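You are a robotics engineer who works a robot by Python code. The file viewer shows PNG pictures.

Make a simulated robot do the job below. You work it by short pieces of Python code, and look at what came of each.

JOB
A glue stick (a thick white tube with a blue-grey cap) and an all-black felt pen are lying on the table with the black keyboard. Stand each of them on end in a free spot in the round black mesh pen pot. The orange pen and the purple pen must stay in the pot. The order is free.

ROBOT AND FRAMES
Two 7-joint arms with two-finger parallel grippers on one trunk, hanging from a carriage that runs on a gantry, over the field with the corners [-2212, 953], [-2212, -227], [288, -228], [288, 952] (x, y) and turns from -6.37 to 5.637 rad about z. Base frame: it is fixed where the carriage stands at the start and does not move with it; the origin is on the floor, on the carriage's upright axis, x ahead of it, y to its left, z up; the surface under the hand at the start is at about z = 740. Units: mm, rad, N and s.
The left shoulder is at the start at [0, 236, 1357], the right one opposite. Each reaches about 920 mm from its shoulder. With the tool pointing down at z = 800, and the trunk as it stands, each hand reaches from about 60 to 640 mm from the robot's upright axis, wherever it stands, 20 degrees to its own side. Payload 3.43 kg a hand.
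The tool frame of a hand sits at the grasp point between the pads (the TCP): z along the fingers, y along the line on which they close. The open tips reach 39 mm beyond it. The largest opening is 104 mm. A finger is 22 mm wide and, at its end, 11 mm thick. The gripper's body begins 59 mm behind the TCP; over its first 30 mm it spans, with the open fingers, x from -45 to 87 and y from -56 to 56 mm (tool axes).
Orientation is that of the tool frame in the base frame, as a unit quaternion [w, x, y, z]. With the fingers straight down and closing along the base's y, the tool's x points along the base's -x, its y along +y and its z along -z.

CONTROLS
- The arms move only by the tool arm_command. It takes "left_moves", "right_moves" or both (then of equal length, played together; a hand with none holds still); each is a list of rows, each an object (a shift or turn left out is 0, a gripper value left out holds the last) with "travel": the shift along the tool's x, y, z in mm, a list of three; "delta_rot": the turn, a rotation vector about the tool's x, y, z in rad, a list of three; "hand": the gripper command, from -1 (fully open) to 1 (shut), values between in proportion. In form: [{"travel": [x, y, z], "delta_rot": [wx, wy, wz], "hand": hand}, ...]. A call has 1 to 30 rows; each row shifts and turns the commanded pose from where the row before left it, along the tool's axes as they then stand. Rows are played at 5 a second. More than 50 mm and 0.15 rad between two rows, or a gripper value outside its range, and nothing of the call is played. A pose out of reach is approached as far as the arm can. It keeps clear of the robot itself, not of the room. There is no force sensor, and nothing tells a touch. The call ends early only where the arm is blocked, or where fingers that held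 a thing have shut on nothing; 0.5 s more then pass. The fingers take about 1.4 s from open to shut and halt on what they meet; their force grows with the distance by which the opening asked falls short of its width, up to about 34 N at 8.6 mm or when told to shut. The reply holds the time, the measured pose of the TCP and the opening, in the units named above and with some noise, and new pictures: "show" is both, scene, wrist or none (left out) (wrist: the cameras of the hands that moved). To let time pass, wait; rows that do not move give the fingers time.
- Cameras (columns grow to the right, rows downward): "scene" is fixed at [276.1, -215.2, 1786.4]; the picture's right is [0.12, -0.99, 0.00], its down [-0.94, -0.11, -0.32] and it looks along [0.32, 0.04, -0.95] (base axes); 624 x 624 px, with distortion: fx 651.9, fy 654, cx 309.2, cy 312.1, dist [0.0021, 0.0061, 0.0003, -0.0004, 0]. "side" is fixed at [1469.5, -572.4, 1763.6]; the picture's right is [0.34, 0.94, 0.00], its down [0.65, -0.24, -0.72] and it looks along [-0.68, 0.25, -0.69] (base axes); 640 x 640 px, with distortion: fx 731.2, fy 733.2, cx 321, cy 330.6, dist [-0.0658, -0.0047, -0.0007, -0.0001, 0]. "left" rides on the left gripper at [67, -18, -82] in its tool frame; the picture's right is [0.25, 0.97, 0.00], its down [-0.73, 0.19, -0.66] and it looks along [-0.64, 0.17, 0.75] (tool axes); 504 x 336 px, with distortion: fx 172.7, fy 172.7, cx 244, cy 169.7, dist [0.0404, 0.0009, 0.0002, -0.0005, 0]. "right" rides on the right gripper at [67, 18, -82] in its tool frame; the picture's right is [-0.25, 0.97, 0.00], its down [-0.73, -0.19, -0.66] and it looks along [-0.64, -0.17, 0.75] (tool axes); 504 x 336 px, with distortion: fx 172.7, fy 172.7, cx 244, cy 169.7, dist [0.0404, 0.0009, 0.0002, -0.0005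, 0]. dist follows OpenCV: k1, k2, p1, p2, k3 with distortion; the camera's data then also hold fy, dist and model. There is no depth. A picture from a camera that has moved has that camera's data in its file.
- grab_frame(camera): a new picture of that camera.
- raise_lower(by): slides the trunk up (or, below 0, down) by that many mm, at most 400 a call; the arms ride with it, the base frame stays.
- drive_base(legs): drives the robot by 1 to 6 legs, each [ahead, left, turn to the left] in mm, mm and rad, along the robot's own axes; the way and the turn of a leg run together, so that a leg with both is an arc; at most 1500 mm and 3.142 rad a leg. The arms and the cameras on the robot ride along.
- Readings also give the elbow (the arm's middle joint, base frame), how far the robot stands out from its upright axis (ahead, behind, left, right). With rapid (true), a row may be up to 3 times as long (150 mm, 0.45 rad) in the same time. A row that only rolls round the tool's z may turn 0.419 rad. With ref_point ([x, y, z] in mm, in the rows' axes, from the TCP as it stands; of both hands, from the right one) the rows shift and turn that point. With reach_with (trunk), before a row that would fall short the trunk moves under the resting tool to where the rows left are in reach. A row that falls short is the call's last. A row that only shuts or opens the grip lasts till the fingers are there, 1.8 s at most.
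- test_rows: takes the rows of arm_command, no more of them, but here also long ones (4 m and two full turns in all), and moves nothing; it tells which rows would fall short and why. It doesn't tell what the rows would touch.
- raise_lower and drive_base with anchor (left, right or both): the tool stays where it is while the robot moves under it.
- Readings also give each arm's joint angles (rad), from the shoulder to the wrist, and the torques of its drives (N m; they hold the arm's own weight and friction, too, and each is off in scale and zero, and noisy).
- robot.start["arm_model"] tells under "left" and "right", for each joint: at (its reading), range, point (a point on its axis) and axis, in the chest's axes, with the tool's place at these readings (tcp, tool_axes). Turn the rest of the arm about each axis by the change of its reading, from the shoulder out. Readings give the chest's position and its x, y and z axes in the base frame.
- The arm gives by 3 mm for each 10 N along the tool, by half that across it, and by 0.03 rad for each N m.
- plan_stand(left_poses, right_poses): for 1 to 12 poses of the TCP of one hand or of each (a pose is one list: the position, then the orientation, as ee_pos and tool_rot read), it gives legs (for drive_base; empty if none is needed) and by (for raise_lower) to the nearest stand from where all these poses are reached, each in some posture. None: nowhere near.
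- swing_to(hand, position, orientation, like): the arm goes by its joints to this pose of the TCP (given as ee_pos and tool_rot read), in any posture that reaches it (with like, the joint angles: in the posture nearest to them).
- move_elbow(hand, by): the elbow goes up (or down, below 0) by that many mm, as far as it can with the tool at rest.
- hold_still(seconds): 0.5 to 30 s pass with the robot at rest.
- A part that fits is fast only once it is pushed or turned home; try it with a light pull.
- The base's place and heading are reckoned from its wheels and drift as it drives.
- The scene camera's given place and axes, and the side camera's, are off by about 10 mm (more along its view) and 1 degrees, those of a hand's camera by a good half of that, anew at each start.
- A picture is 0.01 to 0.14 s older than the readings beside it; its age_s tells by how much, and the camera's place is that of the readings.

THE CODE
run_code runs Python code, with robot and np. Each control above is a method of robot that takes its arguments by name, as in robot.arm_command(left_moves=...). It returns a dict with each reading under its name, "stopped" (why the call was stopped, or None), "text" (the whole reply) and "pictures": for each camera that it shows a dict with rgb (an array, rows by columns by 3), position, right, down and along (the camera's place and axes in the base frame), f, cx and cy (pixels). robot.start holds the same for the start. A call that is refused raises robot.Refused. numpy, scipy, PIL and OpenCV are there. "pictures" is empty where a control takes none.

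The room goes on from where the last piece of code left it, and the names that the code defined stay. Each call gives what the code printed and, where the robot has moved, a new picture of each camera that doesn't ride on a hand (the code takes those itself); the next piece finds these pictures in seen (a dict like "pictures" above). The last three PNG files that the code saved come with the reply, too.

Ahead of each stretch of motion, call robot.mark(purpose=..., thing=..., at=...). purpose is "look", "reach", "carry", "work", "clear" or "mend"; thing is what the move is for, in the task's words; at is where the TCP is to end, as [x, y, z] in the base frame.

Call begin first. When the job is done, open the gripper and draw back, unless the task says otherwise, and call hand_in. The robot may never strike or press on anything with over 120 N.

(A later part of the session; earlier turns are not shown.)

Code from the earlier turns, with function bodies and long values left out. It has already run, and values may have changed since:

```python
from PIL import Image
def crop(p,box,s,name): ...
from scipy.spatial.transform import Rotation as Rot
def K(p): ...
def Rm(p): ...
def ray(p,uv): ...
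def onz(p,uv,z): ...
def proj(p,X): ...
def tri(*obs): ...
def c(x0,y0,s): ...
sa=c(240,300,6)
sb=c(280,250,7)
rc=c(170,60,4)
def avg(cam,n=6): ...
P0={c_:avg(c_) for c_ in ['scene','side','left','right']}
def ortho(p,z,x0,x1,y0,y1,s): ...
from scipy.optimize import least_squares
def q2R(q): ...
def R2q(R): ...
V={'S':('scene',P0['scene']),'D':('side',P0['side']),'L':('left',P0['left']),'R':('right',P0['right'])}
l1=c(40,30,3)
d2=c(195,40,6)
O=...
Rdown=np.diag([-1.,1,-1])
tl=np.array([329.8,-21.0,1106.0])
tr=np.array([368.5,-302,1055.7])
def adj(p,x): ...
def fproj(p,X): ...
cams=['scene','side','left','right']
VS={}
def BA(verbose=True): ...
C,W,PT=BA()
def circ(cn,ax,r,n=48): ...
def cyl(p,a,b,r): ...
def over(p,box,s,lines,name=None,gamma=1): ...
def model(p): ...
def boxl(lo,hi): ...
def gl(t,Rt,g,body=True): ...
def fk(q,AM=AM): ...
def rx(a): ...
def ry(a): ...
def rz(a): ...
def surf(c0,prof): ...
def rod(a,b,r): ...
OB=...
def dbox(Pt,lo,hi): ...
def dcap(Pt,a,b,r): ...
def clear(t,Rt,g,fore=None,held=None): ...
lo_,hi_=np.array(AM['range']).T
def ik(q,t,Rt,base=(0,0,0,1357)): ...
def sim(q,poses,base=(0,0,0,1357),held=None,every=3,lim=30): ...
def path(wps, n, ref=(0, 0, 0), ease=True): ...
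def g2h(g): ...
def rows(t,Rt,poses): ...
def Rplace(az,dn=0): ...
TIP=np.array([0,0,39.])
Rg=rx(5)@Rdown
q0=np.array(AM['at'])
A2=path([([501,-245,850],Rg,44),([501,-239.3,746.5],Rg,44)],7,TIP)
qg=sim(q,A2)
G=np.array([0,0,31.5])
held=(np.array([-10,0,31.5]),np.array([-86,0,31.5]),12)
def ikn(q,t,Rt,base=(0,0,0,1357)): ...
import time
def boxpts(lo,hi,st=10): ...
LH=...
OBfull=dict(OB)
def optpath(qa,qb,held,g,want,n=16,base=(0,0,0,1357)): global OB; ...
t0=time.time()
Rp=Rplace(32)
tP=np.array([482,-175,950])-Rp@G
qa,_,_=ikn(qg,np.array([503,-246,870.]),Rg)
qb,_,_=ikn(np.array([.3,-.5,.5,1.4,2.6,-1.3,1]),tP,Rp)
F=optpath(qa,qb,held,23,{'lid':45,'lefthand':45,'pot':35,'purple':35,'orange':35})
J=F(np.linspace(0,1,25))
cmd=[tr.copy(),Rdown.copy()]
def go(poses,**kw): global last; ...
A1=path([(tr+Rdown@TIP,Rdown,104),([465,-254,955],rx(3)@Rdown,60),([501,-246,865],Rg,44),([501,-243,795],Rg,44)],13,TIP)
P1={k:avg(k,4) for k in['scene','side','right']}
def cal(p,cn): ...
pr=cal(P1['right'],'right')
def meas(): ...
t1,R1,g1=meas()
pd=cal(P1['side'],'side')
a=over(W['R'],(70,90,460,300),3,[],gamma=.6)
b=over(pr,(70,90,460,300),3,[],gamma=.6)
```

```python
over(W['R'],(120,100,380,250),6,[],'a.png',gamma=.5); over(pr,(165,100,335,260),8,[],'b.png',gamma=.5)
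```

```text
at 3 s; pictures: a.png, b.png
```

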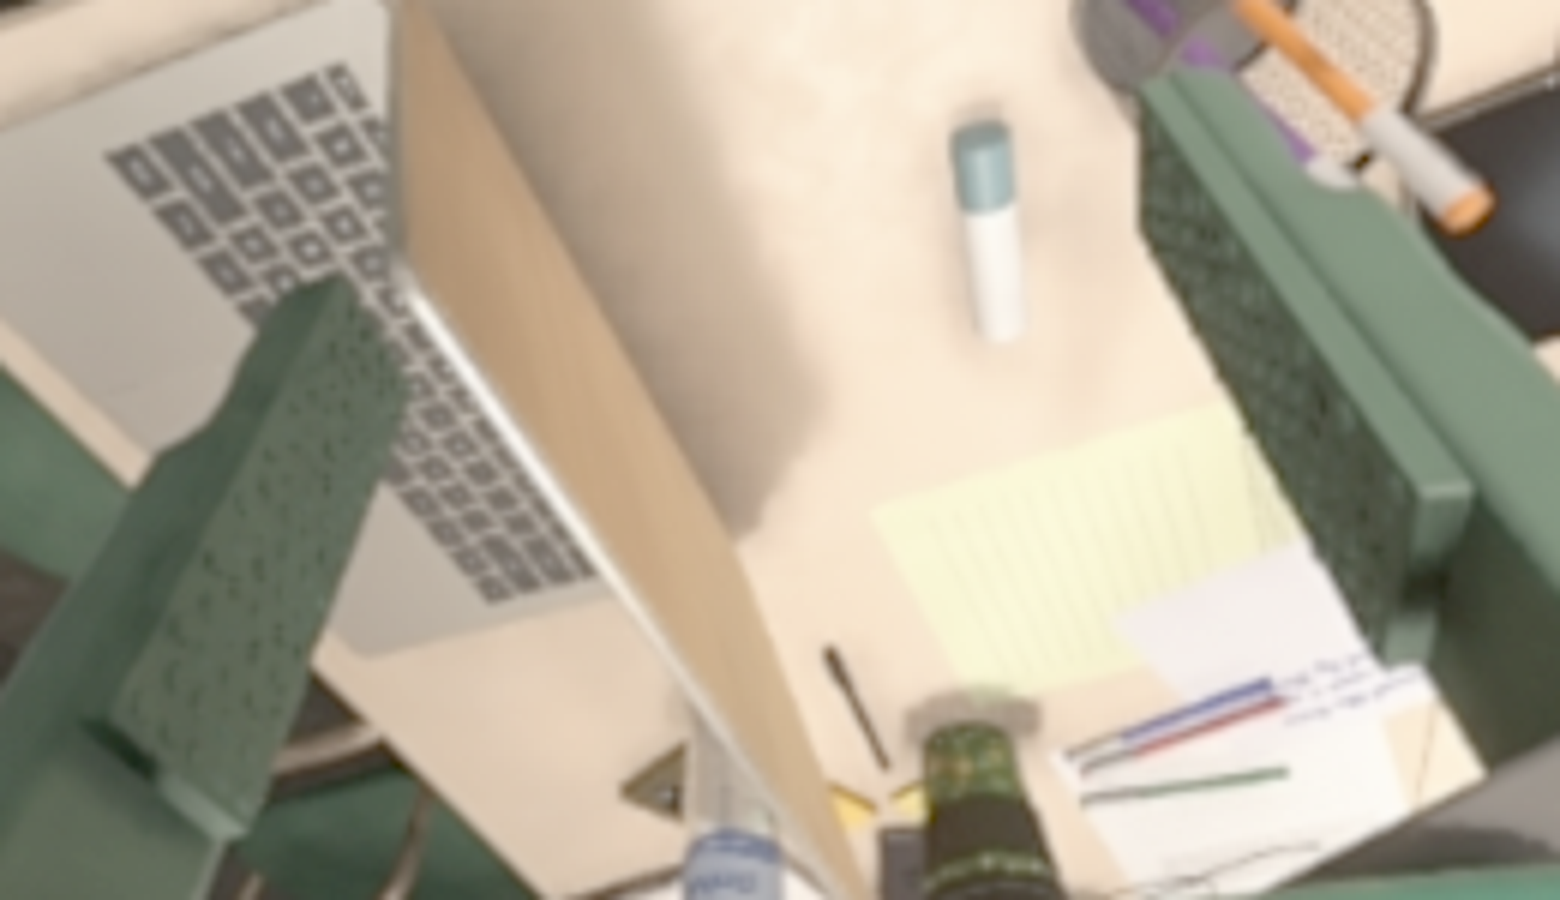

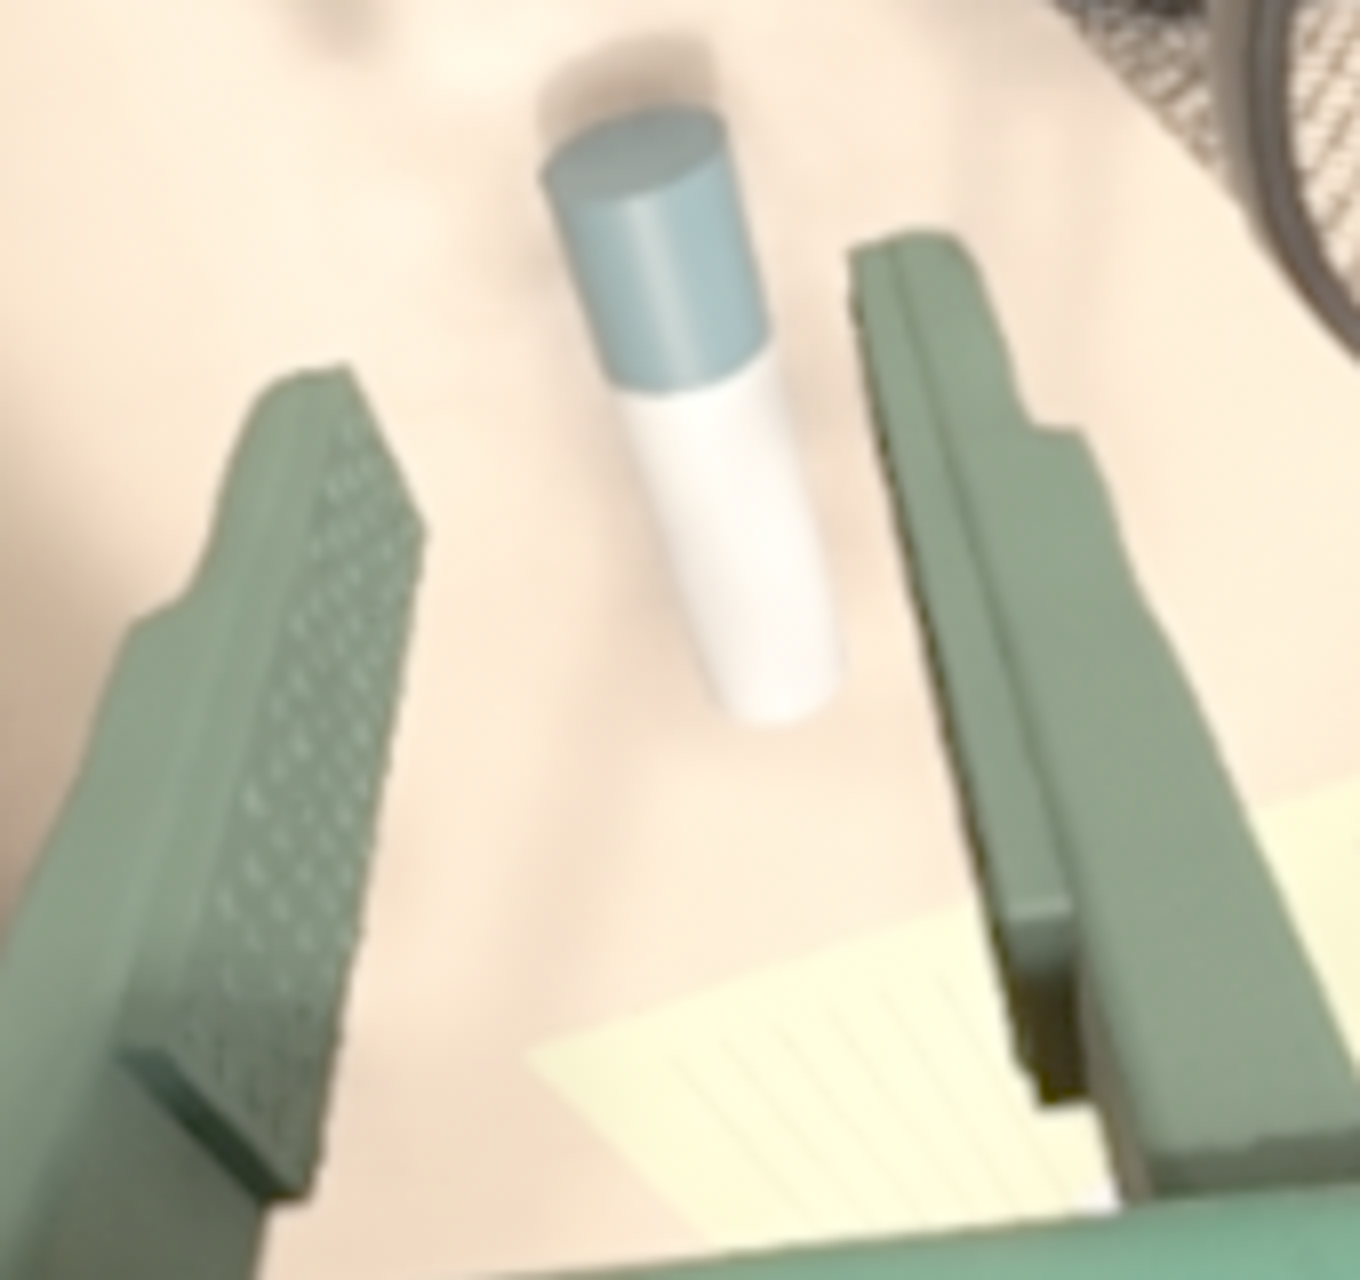

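```python
Mc=np.mean([Rm(P0['right'])@q2R(robot.start['right_tool_rot']),Rm(P1['right'])@R1],0); Mc=Rot.from_matrix(Mc).as_matrix(); pc=np.array([67,18,-82.])
def handview(p,t,Rt):
    q=dict(p); q['position']=t+Rt@pc; q['right'],q['down'],q['along']=Mc@Rt.T; return q
def fuse(p,r,cm):
    Rc=Rot.from_matrix(Rm(p).T@Mc); Rr=Rot.from_matrix([Rc.as_matrix(),q2R(r['right_tool_rot']),cm[1]]).mean([1,1,.5]).as_matrix()
    ts=np.array([p['position']-Rr@pc,r['right_ee_pos'],cm[0]]); print('tcp ests',ts.round(1).tolist()); return ts.mean(0),Rr
T0=fuse(P0['right'],robot.start,(tr,Rdown)); T1=fuse(P1['right'],last,cmd)
V['R']=('right',handview(P0['right'],*T0)); V['R1']=('right',handview(P1['right'],*T1))
TV=handview(P0['right'],np.zeros(3),np.eye(3))
f0=c(120,100,6); f1=c(165,100,8); r2=c(170,0,4); d4=c(255,235,7)
FO=[(104.1,1,1,0,f0(1140,88)),(104.1,1,-1,0,f0(1140,236)),(104.1,1,1,1,f0(1417,495)),(104.1,1,-1,1,f0(1385,668)),
(104.1,-1,1,0,f0(349,272)),(104.1,-1,-1,0,f0(412,388)),(104.1,-1,1,1,f0(114,724)),(104.1,-1,-1,1,f0(247,835)),
(45.2,1,1,0,f1(847,250)),(45.2,1,1,1,f1(1005,915)),(45.2,1,-1,1,f1(1040,1109)),
(45.2,-1,1,0,f1(348,362)),(45.2,-1,-1,0,f1(429,530)),(45.2,-1,1,1,f1(170,1047)),(45.2,-1,-1,1,f1(310,1203))]
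FS=[(104.1,-1,T0,'D',d2(171,992)),(104.1,1,T0,'D',d2(542,918)),(104.1,-1,(tl,Rdown),'D',d2(999,611)),(104.1,1,(tl,Rdown),'D',d2(1335,549)),(45.2,-1,T1,'D',d4(1063-770,655)),(45.2,1,T1,'D',d4(1260-770,593))]
O['t_sheet1']['R1']=f1(523,1050); O['t_note1']['R1']=r2(784,891); O['glue_cap']['R1']=f1(634,155)
O['purple_b']={'D':sb(358,495),'R':rc(545,146),'L':l1(392,215),'R1':r2(503,180)}
O['orange_b']={'S':sa(351,708),'R':rc(580,107),'R1':r2(592,52)}
O['purple_c']={'S':sa(302,437),'R1':r2(992,495),'R':f0(1310,160)}
O['orange_c']={'S':sa(238,478),'R1':r2(1184,367),'R':f0(1372,121)}
def BA2(verbose=True):
    names=list(O); hv=[k for k in V if V[k][0] in('left','right')]
    X0=[tri(*[(V[v][1],uv) for v,uv in O[n].items()])[0] for n in names]
    n0=24+6*len(hv)
    x0=np.r_[np.zeros(n0),740,np.ravel(X0),11,66,.18,39,0,0]
    def views(x):
        W={}
        for k,(cn,p) in V.items():
            i=cams.index(cn); q=p
            if k in hv: j=hv.index(k); q=adj(q,x[24+6*j:30+6*j])
            W[k]=adj(q,x[6*i:6*i+6])
        return W
    def fres(x,W):
        w,Lp,k,zt,go_,xo=x[-6:]; tv=adj(TV,x[18:24]); r=[]
        for g,sy,sx,rear,uv in FO: r.append(fproj(tv,np.array([xo+sx*w,sy*(g+go_)/2,zt-k*(104.1-g)-rear*Lp]))-uv)
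        for g,sy,(t,Rt),v,uv in FS: r.append(fproj(W[v],t+Rt@np.array([xo-w+1,sy*(g/2+5),zt-k*(104.1-g)-.5]))-uv)
        return np.array(r)
    def res(x):
        W=views(x); r=[]
        for i in range(4):
            sg=np.array([7,7,12,.012,.012,.012])*(1 if i<2 else .55); r+=list(x[6*i:6*i+6]/sg)
        for j,k in enumerate(hv): r+=list(x[24+6*j:30+6*j]/np.array([.6,.6,.6,.002,.002,.002])/VS.get(k,1))
        r.append((x[n0]-740)/4)
        for i,n in enumerate(names):
            X=x[n0+1+3*i:n0+4+3*i]
            for v,uv in O[n].items(): r+=list((fproj(W[v],X)-uv)/np.hypot(0.4,0.4*W[v]['f']/np.linalg.norm(X-W[v]['position'])))
            if n.startswith('t_'): r.append((X[2]-x[n0])/0.5)
        r+=list(fres(x,W).ravel()/.6); r+=[(x[-6]-11)/.5,(x[-3]-39)/.5,x[-2]/1,x[-1]/.5]
        return np.array(r)
    sol=least_squares(res,x0,loss='soft_l1',x_scale='jac',max_nfev=40); x=sol.x; W=views(x)
    sd_=np.sqrt(np.diag(np.linalg.inv(sol.jac.T@sol.jac)))
    PT={n:x[n0+1+3*i:n0+4+3*i] for i,n in enumerate(names)}; C={cn:x[6*i:6*i+6] for i,cn in enumerate(cams)}
    for cn in cams: print(cn,C[cn][:3].round(1),np.degrees(C[cn][3:]).round(2))
    print('table',x[n0].round(1),sd_[n0].round(1),'finger',x[-6:].round(3),sd_[-6:].round(3)); print(fres(x,W).round(1).tolist())
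    if verbose:
        for i,n in enumerate(names): print(n,PT[n].round(1),sd_[n0+1+3*i:n0+4+3*i].round(1),{v:(fproj(W[v],PT[n])-uv).round(1).tolist() for v,uv in O[n].items()})
    return C,W,PT,x[-6:],x[n0]
C,W,PT,FP,ZT=BA2()
```

```text
tcp ests [[369.1, -302.4, 1056.1], [367.6, -301.7, 1055.3], [368.5, -302.0, 1055.7]]
tcp ests [[501.2, -247.7, 834.0], [500.3, -245.5, 833.5], [501.0, -246.4, 833.9]]
scene [-5.1 -1.8 -4.4] [-0.6  -0.26  0.84]
side [3.1 2.6 8.6] [ 0.1  -0.07  0.36]
left [  0.1   1.1 -12. ] [ 0.2  -0.1   0.18]
right [ 0.5 -5.1 -5.5] [-0.18  0.11  0.14]
table 740.3 1.2 finger [ 1.0466e+01  6.9681e+01  1.8000e-01  3.9011e+01  2.1870e+00 -5.2000e-02] [0.168 0.536 0.005 0.493 0.476 0.5  ]
[[-0.4, -0.1], [-0.2, -0.5], [0.5, 0.8], [-0.7, 0.3], [-0.5, 0.7], [0.6, 0.1], [-0.2, -0.8], [0.2, -0.5], [0.1, -0.0], [0.5, 0.1], [-0.2, 0.3], [0.5, 0.3], [0.1, -0.3], [-0.6, -0.5], [0.4, -0.0], [0.2, 0.0], [-0.9, -0.3], [0.5, -0.1], [-0.4, -0.2], [0.4, -0.0], [-0.4, -0.0]]
t_sheet1 [ 713.5 -320.2  740.3] [1.4 1.  1.2] {'S': [-0.0, 0.5], 'D': [-0.1, 0.2], 'R': [0.2, 0.2], 'R1': [0.0, 0.2]}
t_sheet2 [869.2   7.5 740.3] [1.6 1.6 1.3] {'S': [0.1, -0.4], 'D': [-0.0, -0.2], 'L': [0.3, -1.0]}
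t_note1 [784.2 -62.9 740.7] [1.5 1.3 1.3] {'S': [-0.7, 0.1], 'D': [0.0, 0.5], 'L': [-0.5, -1.0], 'R1': [-0.1, 0.0]}
t_note2 [ 845.2 -196.5  740.2] [1.5 1.4 1.3] {'S': [-0.4, 0.1], 'D': [0.1, -0.1], 'R': [-0.7, 0.7], 'L': [-0.4, 0.1]}
t_note3 [973.5  24.4 740.3] [1.8 1.8 1.3] {'S': [0.0, 0.1], 'D': [-0.1, 0.1], 'L': [0.9, 0.9]}
t_agenda [ 990.6 -243.3  740.4] [1.7 1.6 1.3] {'S': [0.0, -0.0], 'D': [0.1, 0.0], 'R': [-0.1, -0.4]}
t_seam [338.8 -32.2 740.2] [1.3 1.2 1.3] {'S': [-0.3, 0.1], 'D': [-0.8, -0.2], 'L': [-0.1, 0.8]}
t_corner [ 380.8 -708.8  740.2] [1.8 1.5 1.3] {'D': [0.0, -0.2], 'R': [-0.0, 0.2]}
t_paper [372.5 136.9 740.4] [2.  1.8 1.3] {'D': [-0.2, 0.4], 'L': [0.4, 0.0]}
led [583.6 135.3 754.1] [1.4 1.4 1.5] {'S': [0.2, 0.1], 'D': [0.1, 0.1], 'R': [0.1, 0.0]}
mousecable [754.7 112.3 745.3] [1.5 1.6 1.7] {'S': [-0.1, -0.0], 'D': [-0.1, 0.0]}
orange [ 497.4 -119.4  870.2] [1.  0.8 1.2] {'S': [-0.2, 0.1], 'D': [0.2, -0.1], 'R': [-0.3, 0.3], 'L': [-0.0, -0.2]}
purple [ 508.8 -134.   870.9] [1.1 0.8 1.3] {'S': [-0.0, 0.2], 'D': [-0.1, 0.1], 'L': [0.1, 0.4]}
pen_cap [ 825.6 -365.1  745.5] [1.5 1.4 1.6] {'S': [0.5, 0.2], 'D': [0.3, 0.0], 'R': [0.3, 0.1]}
pen_far [ 970.5 -355.4  745.7] [1.8 1.6 1.7] {'S': [0.2, -0.0], 'D': [0.2, -0.1], 'R': [-0.1, -0.2]}
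bottle [ 903.5 -447.6  952.6] [1.7 1.5 1.5] {'S': [-0.2, -0.1], 'D': [-0.3, 0.0]}
cup [ 963.2 -296.7  864.3] [1.7 1.6 1.5] {'S': [-0.3, -0.1], 'D': [-0.3, 0.0]}
cuptab [ 955.2 -296.9  867.6] [1.7 1.6 1.5] {'S': [-0.1, -0.1], 'D': [-0.1, 0.0]}
postit1 [ 985.8 -396.9  751.4] [1.8 1.6 1.8] {'S': [0.1, 0.0], 'D': [0.1, -0.0]}
glue_base [ 597.5 -238.5  753.9] [1.2 0.9 1.6] {'S': [0.1, 0.0], 'D': [0.1, -0.0]}
glue_cap [ 499.5 -238.4  754.9] [1.  0.7 1.4] {'S': [0.2, 0.2], 'D': [0.5, 0.0], 'R': [0.2, 0.1], 'R1': [-0.2, 0.0]}
rim [ 467.2 -158.2  836.1] [1.1 0.8 1.5] {'S': [-0.0, -0.0], 'D': [-0.1, 0.0]}
potbase [ 467.  -157.6  745.5] [1.1 0.9 1.7] {'S': [0.1, 0.1], 'D': [0.2, -0.0]}
key1 [ 420.2 -576.5  755.1] [1.4 1.2 1.5] {'S': [-0.2, 0.0], 'D': [-0.0, 0.1], 'R': [-0.2, 0.1]}
key2 [ 720.1 -546.1  755. ] [1.6 1.3 1.6] {'S': [0.2, -0.1], 'D': [-0.0, -0.1], 'R': [0.3, -0.2]}
key3 [ 707.5 -436.4  754.4] [1.4 1.1 1.6] {'S': [0.0, 0.0], 'D': [0.0, 0.0]}
lid_near [ 380.1 -368.7  975.7] [1.  0.8 1.1] {'D': [-0.3, -0.1], 'R': [0.2, -0.0]}
lid_far [ 717.  -334.2  976. ] [1.3 1.1 1.4] {'S': [0.2, 0.1], 'D': [0.3, -0.0]}
lid_near_b [ 386.9 -432.7  759.3] [1.2 1.  1.6] {'D': [0.2, 0.0], 'R': [-0.2, 0.0]}
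purple_b [ 455.2 -182.2  746.5] [1.  0.8 1.5] {'D': [-0.0, -0.1], 'R': [0.5, -0.4], 'L': [-0.1, -0.7], 'R1': [-0.0, 0.4]}
orange_b [ 440.4 -164.9  745.9] [1.1 1.  2.5] {'S': [0.1, -0.6], 'R': [0.1, -0.1], 'R1': [-0.1, -0.1]}
purple_c [ 491.  -149.7  839. ] [1.2 1.  1.4] {'S': [0.4, -0.4], 'R1': [0.0, -0.6], 'R': [0.1, 0.6]}
orange_c [ 480.  -134.4  839. ] [1.1 1.  1.3] {'S': [0.0, -1.1], 'R1': [0.1, -0.1], 'R': [-0.6, -0.3]}
at 3 s; pictures: none, as the robot has not moved
```

```python
def ztip(g): return 39-0.182*(104.1-g)
def gl(t,Rt,g,body=True):
    z=ztip(g); h=g/2+1; ls=boxl([-10.5,h,z-69.7],[10.5,h+10,z])+boxl([-10.5,-h-10,z-69.7],[10.5,-h,z])
    if body: ls+=boxl([-24,-56,-112],[24,56,-59])
    return [t+l@Rt.T for l in ls]
def raydist(p,uv,pts):
    o,d=ray(p,uv); v=pts-o; return np.linalg.norm(v-np.outer(v@d,d),axis=1).min()
rim_edges=[r2(*u) for u in [(770,8),(710,90),(660,175),(620,255),(594,340),(587,420),(600,500),(635,567),(700,607),(780,620),(870,613),(960,592),(845,15),(770,105),(720,180),(670,265),(640,340),(628,420),(633,490),(665,550),(720,581),(790,585),(860,573),(930,551),(1075,468),(1125,425),(1255,308),(1330,215),(1120,492),(1165,455),(1295,345),(1330,305)]]
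rimS=[sa(*u) for u in [(168,535),(488,535),(340,377),(328,692),(440,422),(215,648),(441,648)]]
rimD=[sb(*u) for u in [(316,264),(456,168),(456,361),(560,330),(355,333),(355,197),(545,190)]]
def f(x):
    pts=circ(x[:3],[0,0,1],x[3],1500)
    return [(raydist(W['R1'],u,pts)-x[4])/.3 for u in rim_edges]+[raydist(W['S'],u,pts)/.5 for u in rimS]+[raydist(W['D'],u,pts)/.6 for u in rimD]
s=least_squares(f,[467,-158,836,39.4,1.9],diff_step=1e-5,loss='soft_l1'); print(s.x.round(2),s.fun.round(1)); RIM=s.x
pot=RIM[:2]
def model(p,glue=True):
    ls=[circ(RIM[:3],[0,0,1],RIM[3]),circ([*pot,742.5],[0,0,1],40.5)]+cyl(p,PT['purple_b'],PT['purple'],4.2)+cyl(p,PT['orange_b'],PT['orange'],4.2)
    if glue: ls+=cyl(p,[499.5,-238.4,753.5],[598,-238.5,753.5],12)
    return ls
over(W['R1'],(170,0,504,250),4,model(W['R1'])+gl(*T1,45.2,False),'a.png',.7)
pd=cal(P1['side'],'side')
over(pd,(255,235,385,385),8,gl(*T1,45.2)+model(pd),'b.png',gamma=.7)
rimpts=circ(RIM[:3],[0,0,1],RIM[3],300)
for th in(0,5,7,10,14):
    for ro in(8,10,12):
        Rt=rx(ro)@ry(th)@Rdown; t=np.array([507,-238.5,753])-Rt@np.array([-5,0,ztip(23)-4.5])
        cl=clear(t,Rt,34); print(th,ro,t.round(1),'rim',round(dbox((rimpts-t)@Rt,[-25,-56,-114],[25,56,-59])-RIM[4],1),'lid',round(cl['lid-wrist'],1),'lowest',min((t+Rt@[a,b,ztip(34)])[2] for a in(-11,11) for b in(-28,28)).round(1))
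```

```text
[ 467.26 -158.61  835.21   39.14    2.55] [ 0.9  0.5 -0.2  0.2 -0.4 -1.9 -3.  -1.1 -0.7  0.2  2.9  6.7 -0.1  0.4
  1.1 -0.  -0.7  0.1 -0.7 -1.9 -1.6  0.3  0.8 -0.1  0.5  2.2  0.6  0.8
  1.  -0.7 -0.6 -1.7  1.8  0.3  2.2  0.9  1.   0.6  0.3  1.4  4.2  0.2
  0.6  0.3  2.1  3.9]
0 8 [ 502.  -241.2  772.5] rim 0.6 lid 30.7 lowest 742.7
0 10 [ 502.  -241.9  772.4] rim 2.5 lid 22.6 lowest 741.7
0 12 [ 502.  -242.6  772.3] rim 4.8 lid 14.6 lowest 740.8
5 8 [ 503.7 -241.3  772.9] rim 3.2 lid 28.6 lowest 742.2
5 10 [ 503.7 -242.   772.8] rim 5.4 lid 20.5 lowest 741.2
5 12 [ 503.7 -242.7  772.7] rim 8.1 lid 12.5 lowest 740.3
7 8 [ 504.4 -241.3  773. ] rim 4.3 lid 27.8 lowest 742.0
7 10 [ 504.4 -242.   772.9] rim 6.7 lid 19.8 lowest 741.1
7 12 [ 504.4 -242.7  772.8] rim 9.4 lid 11.8 lowest 740.2
10 8 [ 505.5 -241.3  773.1] rim 6.0 lid 26.7 lowest 741.7
10 10 [ 505.5 -242.   773. ] rim 8.7 lid 18.8 lowest 740.8
10 12 [ 505.5 -242.7  772.9] rim 11.5 lid 10.8 lowest 739.9
14 8 [ 506.9 -241.3  773.2] rim 8.8 lid 25.4 lowest 741.4
14 10 [ 506.9 -242.   773.1] rim 11.6 lid 17.6 lowest 740.5
14 12 [ 506.9 -242.7  772.9] rim 14.4 lid 9.9 lowest 739.6
at 3 s; pictures: a.png, b.png
```

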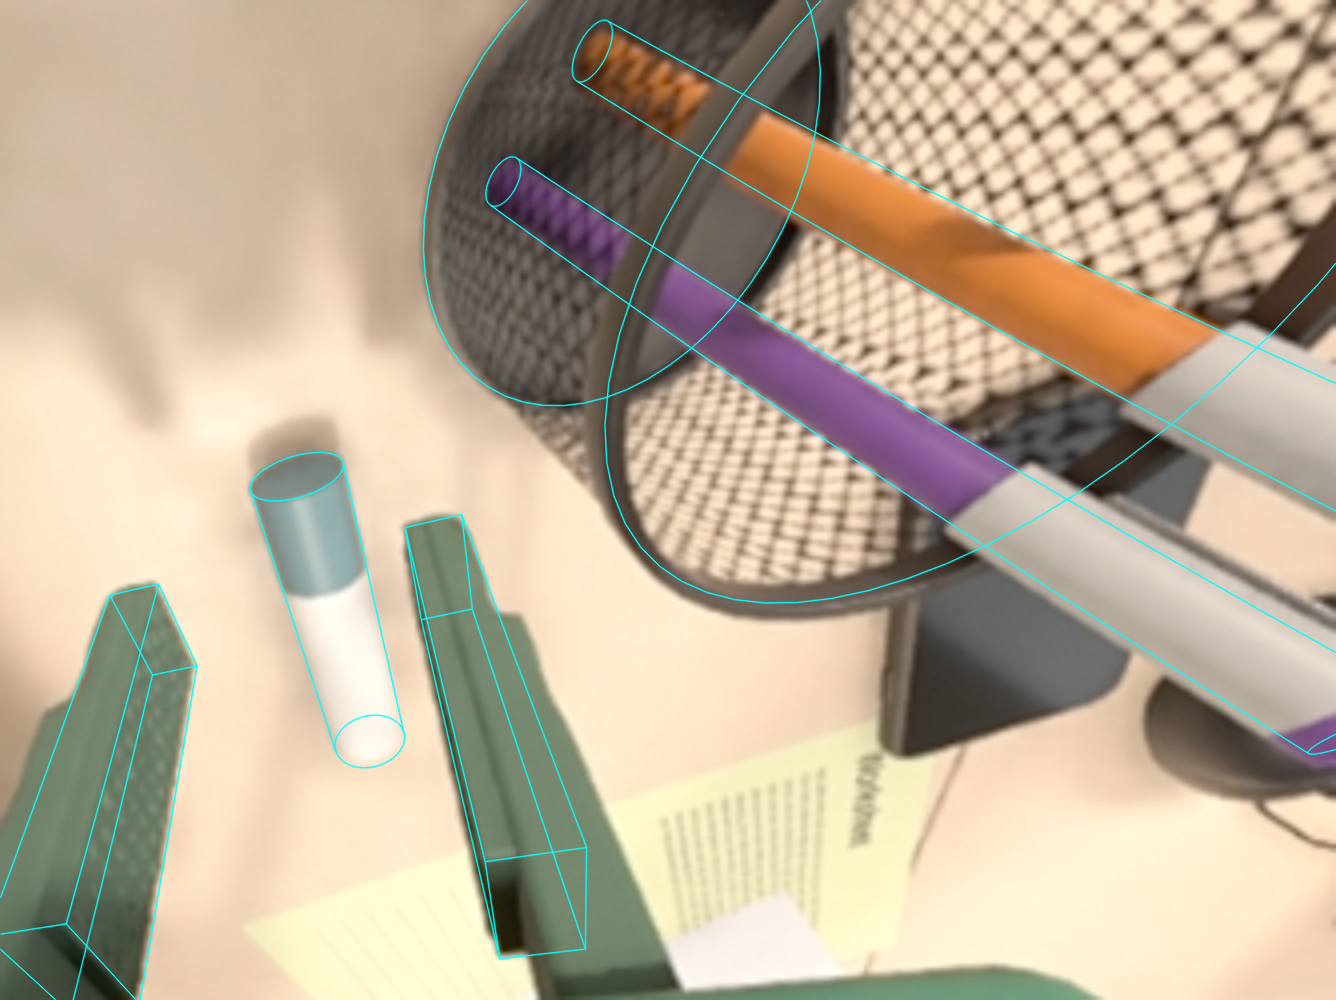

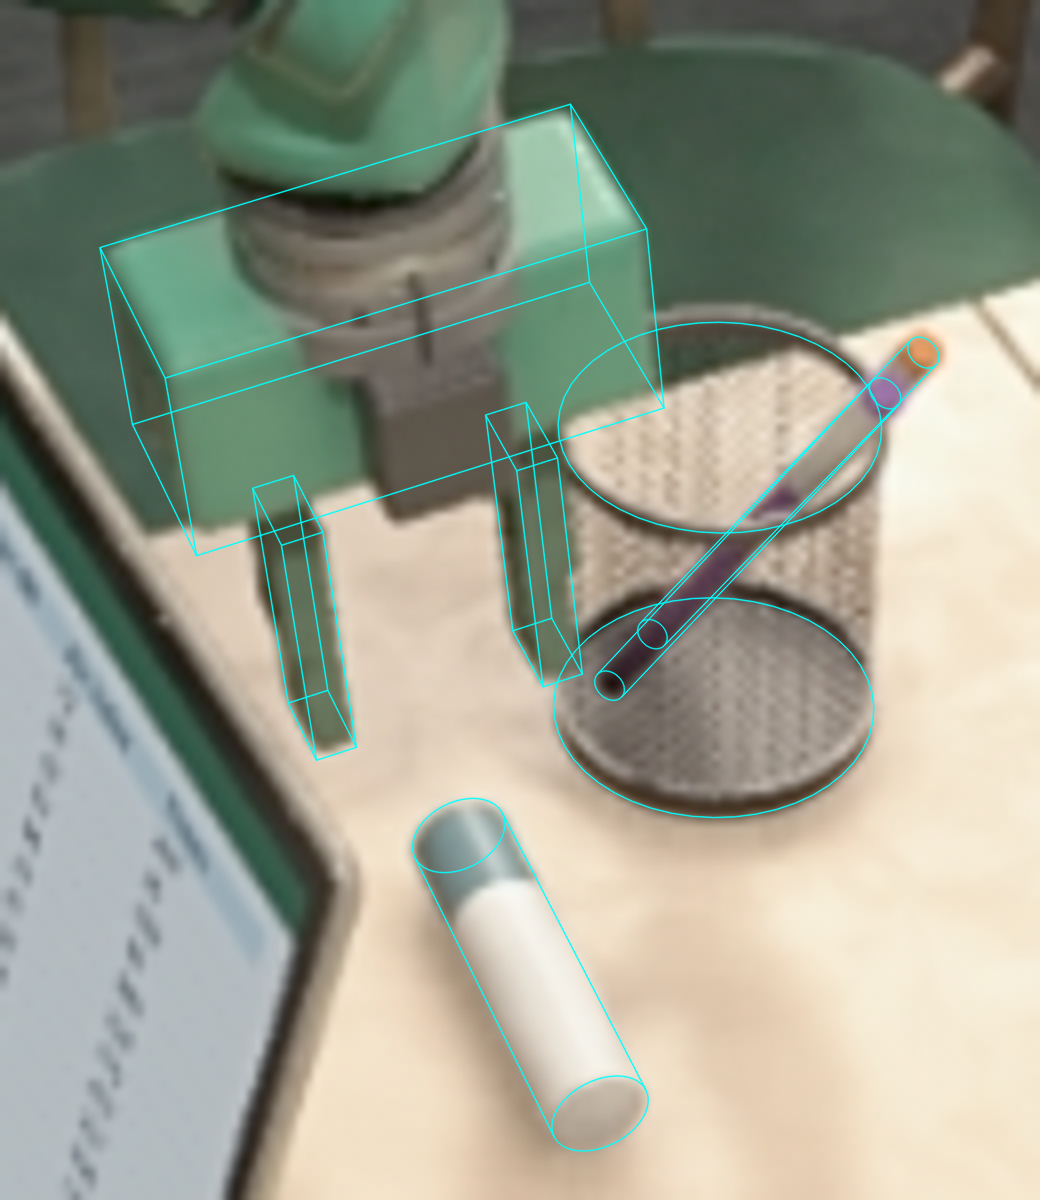

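```python
def clear(t,Rt,g,fore=None,held=None):
    out={}; z=ztip(g)
    for n,Pt in OB.items():
        Q=(Pt-t)@Rt
        d={'fing':min(dbox(Q,[-11,g/2,-59],[11,g/2+14,z]),dbox(Q,[-11,-g/2-14,-59],[11,-g/2,z])),'body':min(dbox(Q,[-25,-56,-114],[25,56,-59]),dbox(Q,[-45,-17,-114],[0,17,-62])),
           'cam':min(dbox(Q,[58,6,-112],[94,34,-70]),dbox(Q,[25,0,-135],[80,30,-100])),'wrist':min(dcap(Q,np.array([0,0,-125.]),np.array([0,0,-214.]),40),dcap(Q,np.array([0,0,-195.]),np.array([0,0,-214.5]),52))}
        if fore is not None: d['fore']=dcap(Pt,fore[0],fore[1],42)
        if held is not None: d['held']=dcap(Q,*held)
        for k,v in d.items(): out[n+'-'+k]=v
    return out
OBfull['pot']=surf(pot,[(741,41.5),(837,41.5),(838,40)]); OB=dict(OBfull)
def basenow(r=None):
    r=r or last; ch=r['chest position']; ax=r['chest axes'][0]; return (ch[0],ch[1],np.arctan2(ax[1],ax[0]),ch[2])
Rg2=rx(9)@ry(9)@Rdown
A2=path([(cmd[0],cmd[1],44),([506,-243.3,803],Rg2,35),([505.6,-241.6,774.0],Rg2,35)],7)
sim(np.array(last['right_joint angles']),A2,basenow(),every=1)
robot.mark(purpose='reach',thing='glue stick',at=[505.6,-241.6,774])
go(A2)
P2={k:avg(k,4) for k in['scene','side','right']}
T2=fuse(P2['right'],last,cmd); pr=cal(handview(P2['right'],*T2),'right'); pd=cal(P2['side'],'side')
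over(pr,(0,0,504,336),3,model(pr)+gl(*T2,last['right_finger_gap'],False),'a.png',.7)
over(pd,(255,235,385,385),8,gl(*T2,last['right_finger_gap'])+model(pd),'b.png',gamma=.7)
```

```text
0 [ 502. -246.  832.] [0.06 0.02 0.62 0.92 2.6  1.95 2.44] 0.0 wrist [ 507. -267. 1046.] elb [ 132. -244. 1084.]
1 [ 504. -245.  827.] [0.07 0.1  0.59 0.84 2.6  1.99 2.41] 0.0 wrist [ 522. -272. 1039.] elb [ 147. -246. 1091.]
2 [ 505. -245.  819.] [0.07 0.16 0.55 0.77 2.61 2.   2.4 ] 0.0 wrist [ 533. -275. 1029.] elb [ 161. -248. 1096.]
3 [ 506. -244.  808.] [0.08 0.21 0.52 0.72 2.63 1.98 2.4 ] 0.0 wrist [ 539. -277. 1018.] elb [ 170. -249. 1099.]
4 [ 506. -243.  797.] [0.07 0.24 0.48 0.7  2.65 1.94 2.42] 0.0 wrist [ 540. -276. 1006.] elb [ 174. -249. 1099.]
5 [ 506. -242.  781.] [0.07 0.27 0.44 0.67 2.68 1.88 2.44] 0.0 wrist [ 539. -275.  990.] elb [ 178. -249. 1099.]
6 [ 506. -242.  774.] [0.07 0.29 0.41 0.66 2.7  1.85 2.45] 0.0 wrist [ 539. -275.  983.] elb [ 180. -249. 1099.]
{'lid-wrist': (23.1, 6), 'pot-fing': (12.1, 6), 'pot-body': (7.4, 6), 'pot-cam': (28.5, 6)}
max step 15.6 0.063
time_s: 4.9
left_ee_pos: [330.2, -21.0, 1106.0]
left_tool_rot: [0.0, 0.001, 1.0, 0.0]
left_finger_gap: 104.1
left_joint angles: [-0.665, -0.602, 1.662, 1.002, 1.29, -2.855, 1.955]
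left_joint torques: [1.5, 15.07, 16.31, 7.39, -0.13, 0.07, -0.24]
left_elbow: [53.9, 193.9, 1173.7]
right_ee_pos: [505.6, -241.0, 774.3]
right_tool_rot: [-0.078, -0.006, 0.994, 0.077]
right_finger_gap: 35.9
right_joint angles: [0.072, 0.304, 0.412, 0.628, 2.704, 1.833, 2.461]
right_joint torques: [-0.61, 16.93, 14.76, 9.42, 0.11, 0.31, 0.01]
right_elbow: [182.5, -250.0, 1106.8]
right joints allow a turn about the tool's z of: [0.524, -5.411]
trunk travel left (down, up): [-370.0, 270.0]
robot x, y, heading: [-0.4, -3.6, 0.001]
stands out: [605.0, 161.0, 378.0, 334.0]
chest position: [0.1, -0.9, 1356.0]
chest axes: [[1.0, 0.0, 0.0001], [0.0, 1.0, 0.0], [-0.0001, 0.0, 1.0]]
err [0.  0.6 0.3] [-0.14 -0.03 -0.01]
tcp ests [[507.3, -242.1, 775.1], [505.6, -241.0, 774.3], [505.6, -241.6, 774.0]]
at 5 s; pictures: scene, side, a.png, b.png
```

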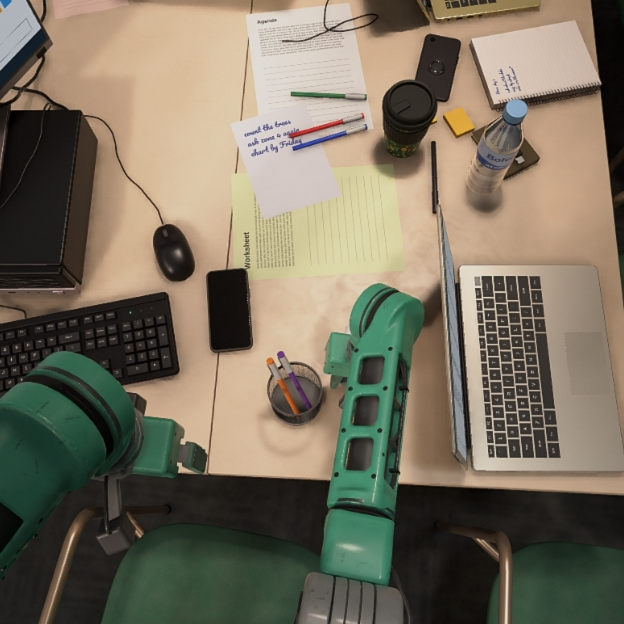

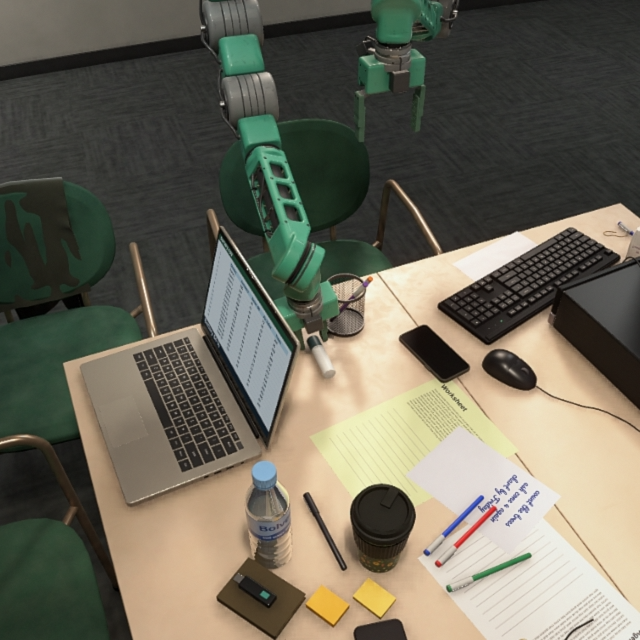

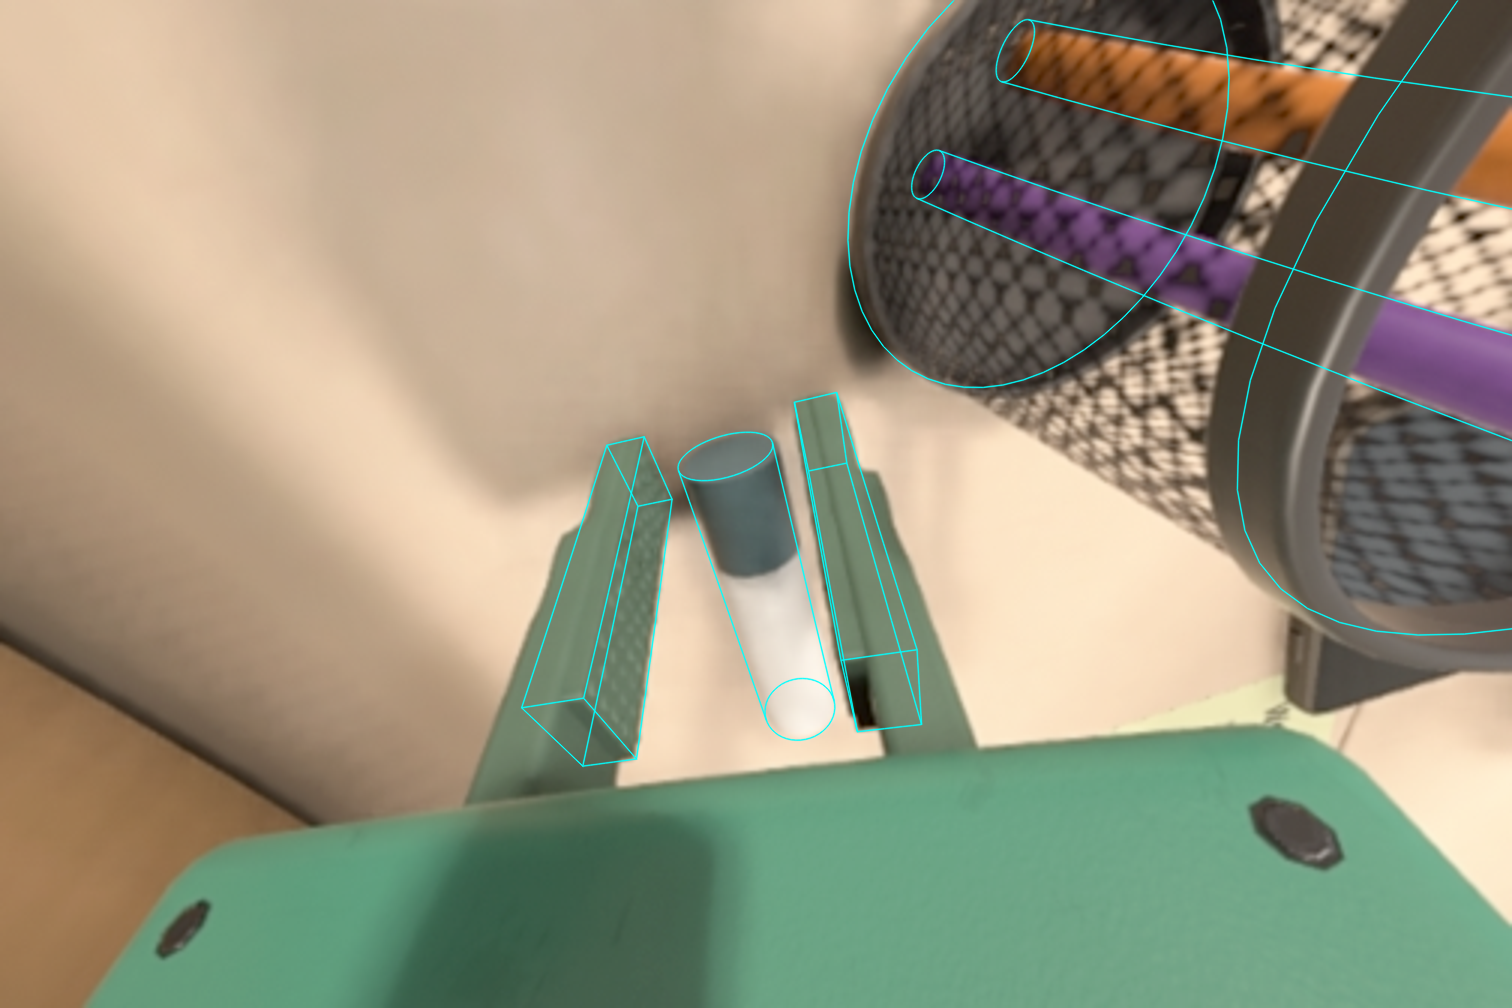

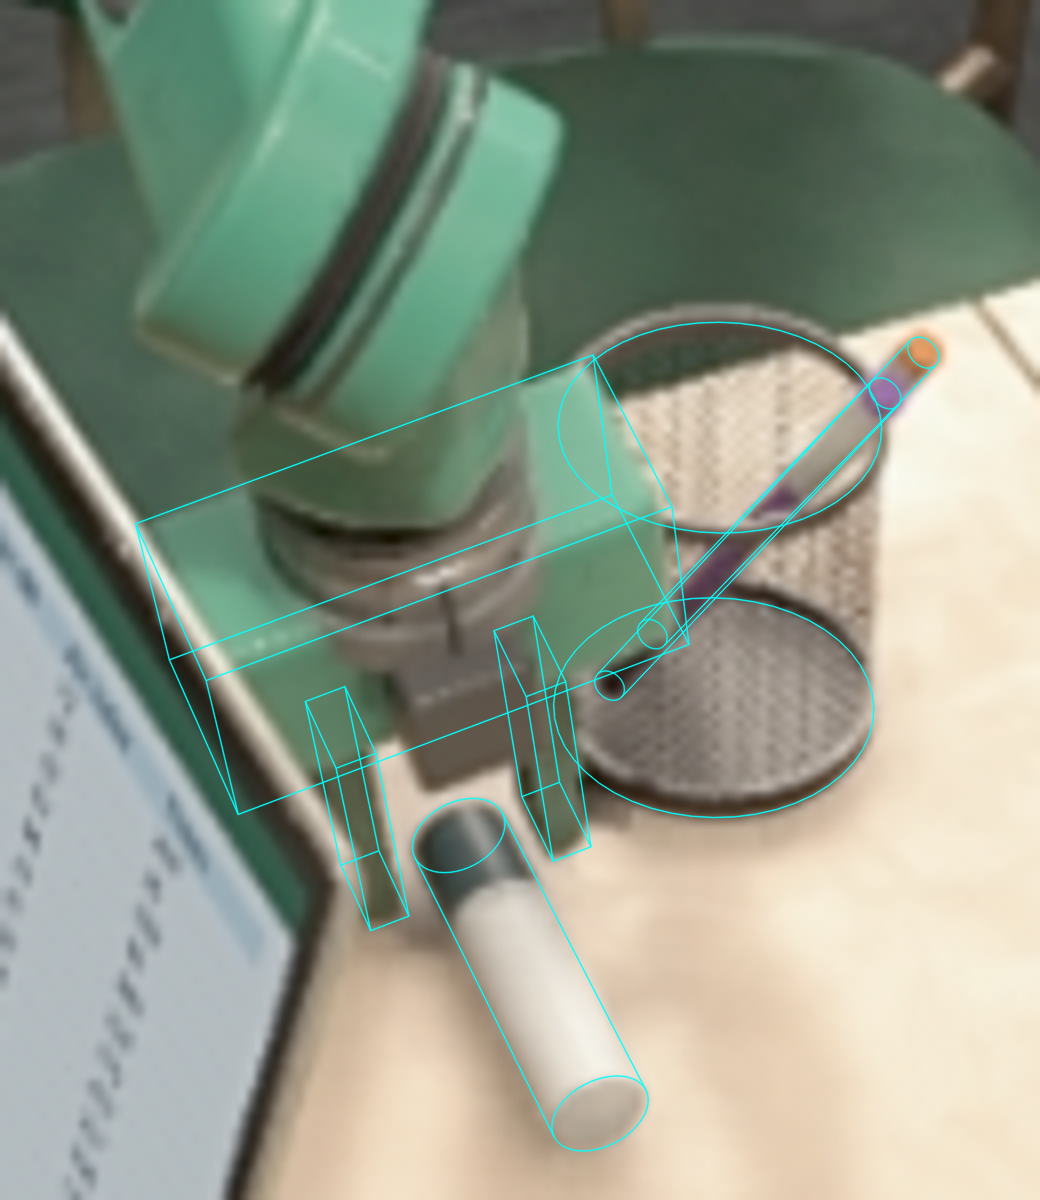

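```python
print((np.array([[499.5,-238.4,753.5],[598,-238.5,753.5]])-T2[0])@T2[1])
go([(cmd[0],cmd[1],0)])
P3={k:avg(k,3) for k in['side','right']}
T3=fuse(P3['right'],last,cmd); pr=cal(handview(P3['right'],*T3),'right'); pd=cal(P3['side'],'side')
over(pr,(165,100,335,260),7,model(pr)+gl(*T3,last['right_finger_gap'],False),'a.png',.7)
over(pd,(275,300,365,385),9,gl(*T3,last['right_finger_gap'])+model(pd),'b.png',gamma=.7)
```

```text
[[ 3.22827947e+00 -7.60592740e-02  2.19869868e+01]
 [-9.40400799e+01 -1.87559239e-01  6.45914637e+00]]
max step 0.0 0.0
time_s: 6.1
left_ee_pos: [330.1, -21.0, 1106.0]
left_tool_rot: [0.0, 0.001, 1.0, 0.0]
left_finger_gap: 104.1
left_joint angles: [-0.663, -0.602, 1.662, 1.002, 1.29, -2.855, 1.955]
left_joint torques: [1.45, 15.15, 16.19, 7.54, -0.15, 0.13, -0.25]
left_elbow: [53.9, 193.9, 1173.7]
right_ee_pos: [505.3, -241.0, 774.0]
right_tool_rot: [-0.079, -0.006, 0.994, 0.077]
right_finger_gap: 24.9
right_joint angles: [0.072, 0.304, 0.41, 0.628, 2.704, 1.833, 2.461]
right_joint torques: [-0.51, 17.84, 14.68, 9.16, 0.11, 0.37, 0.0]
right_elbow: [182.5, -250.0, 1106.8]
right joints allow a turn about the tool's z of: [0.524, -5.411]
trunk travel left (down, up): [-370.0, 270.0]
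robot x, y, heading: [-0.4, -3.6, 0.001]
stands out: [605.0, 161.0, 378.0, 334.0]
chest position: [-0.0, -0.9, 1356.0]
chest axes: [[1.0, 0.0, 0.0], [0.0, 1.0, 0.0], [0.0, 0.0, 1.0]]
err [-0.3  0.6  0. ] [-0.14  0.09  0.  ]
tcp ests [[506.9, -242.0, 774.8], [505.3, -241.0, 774.0], [505.6, -241.6, 774.0]]
at 6 s; pictures: scene, side, a.png, b.png
```

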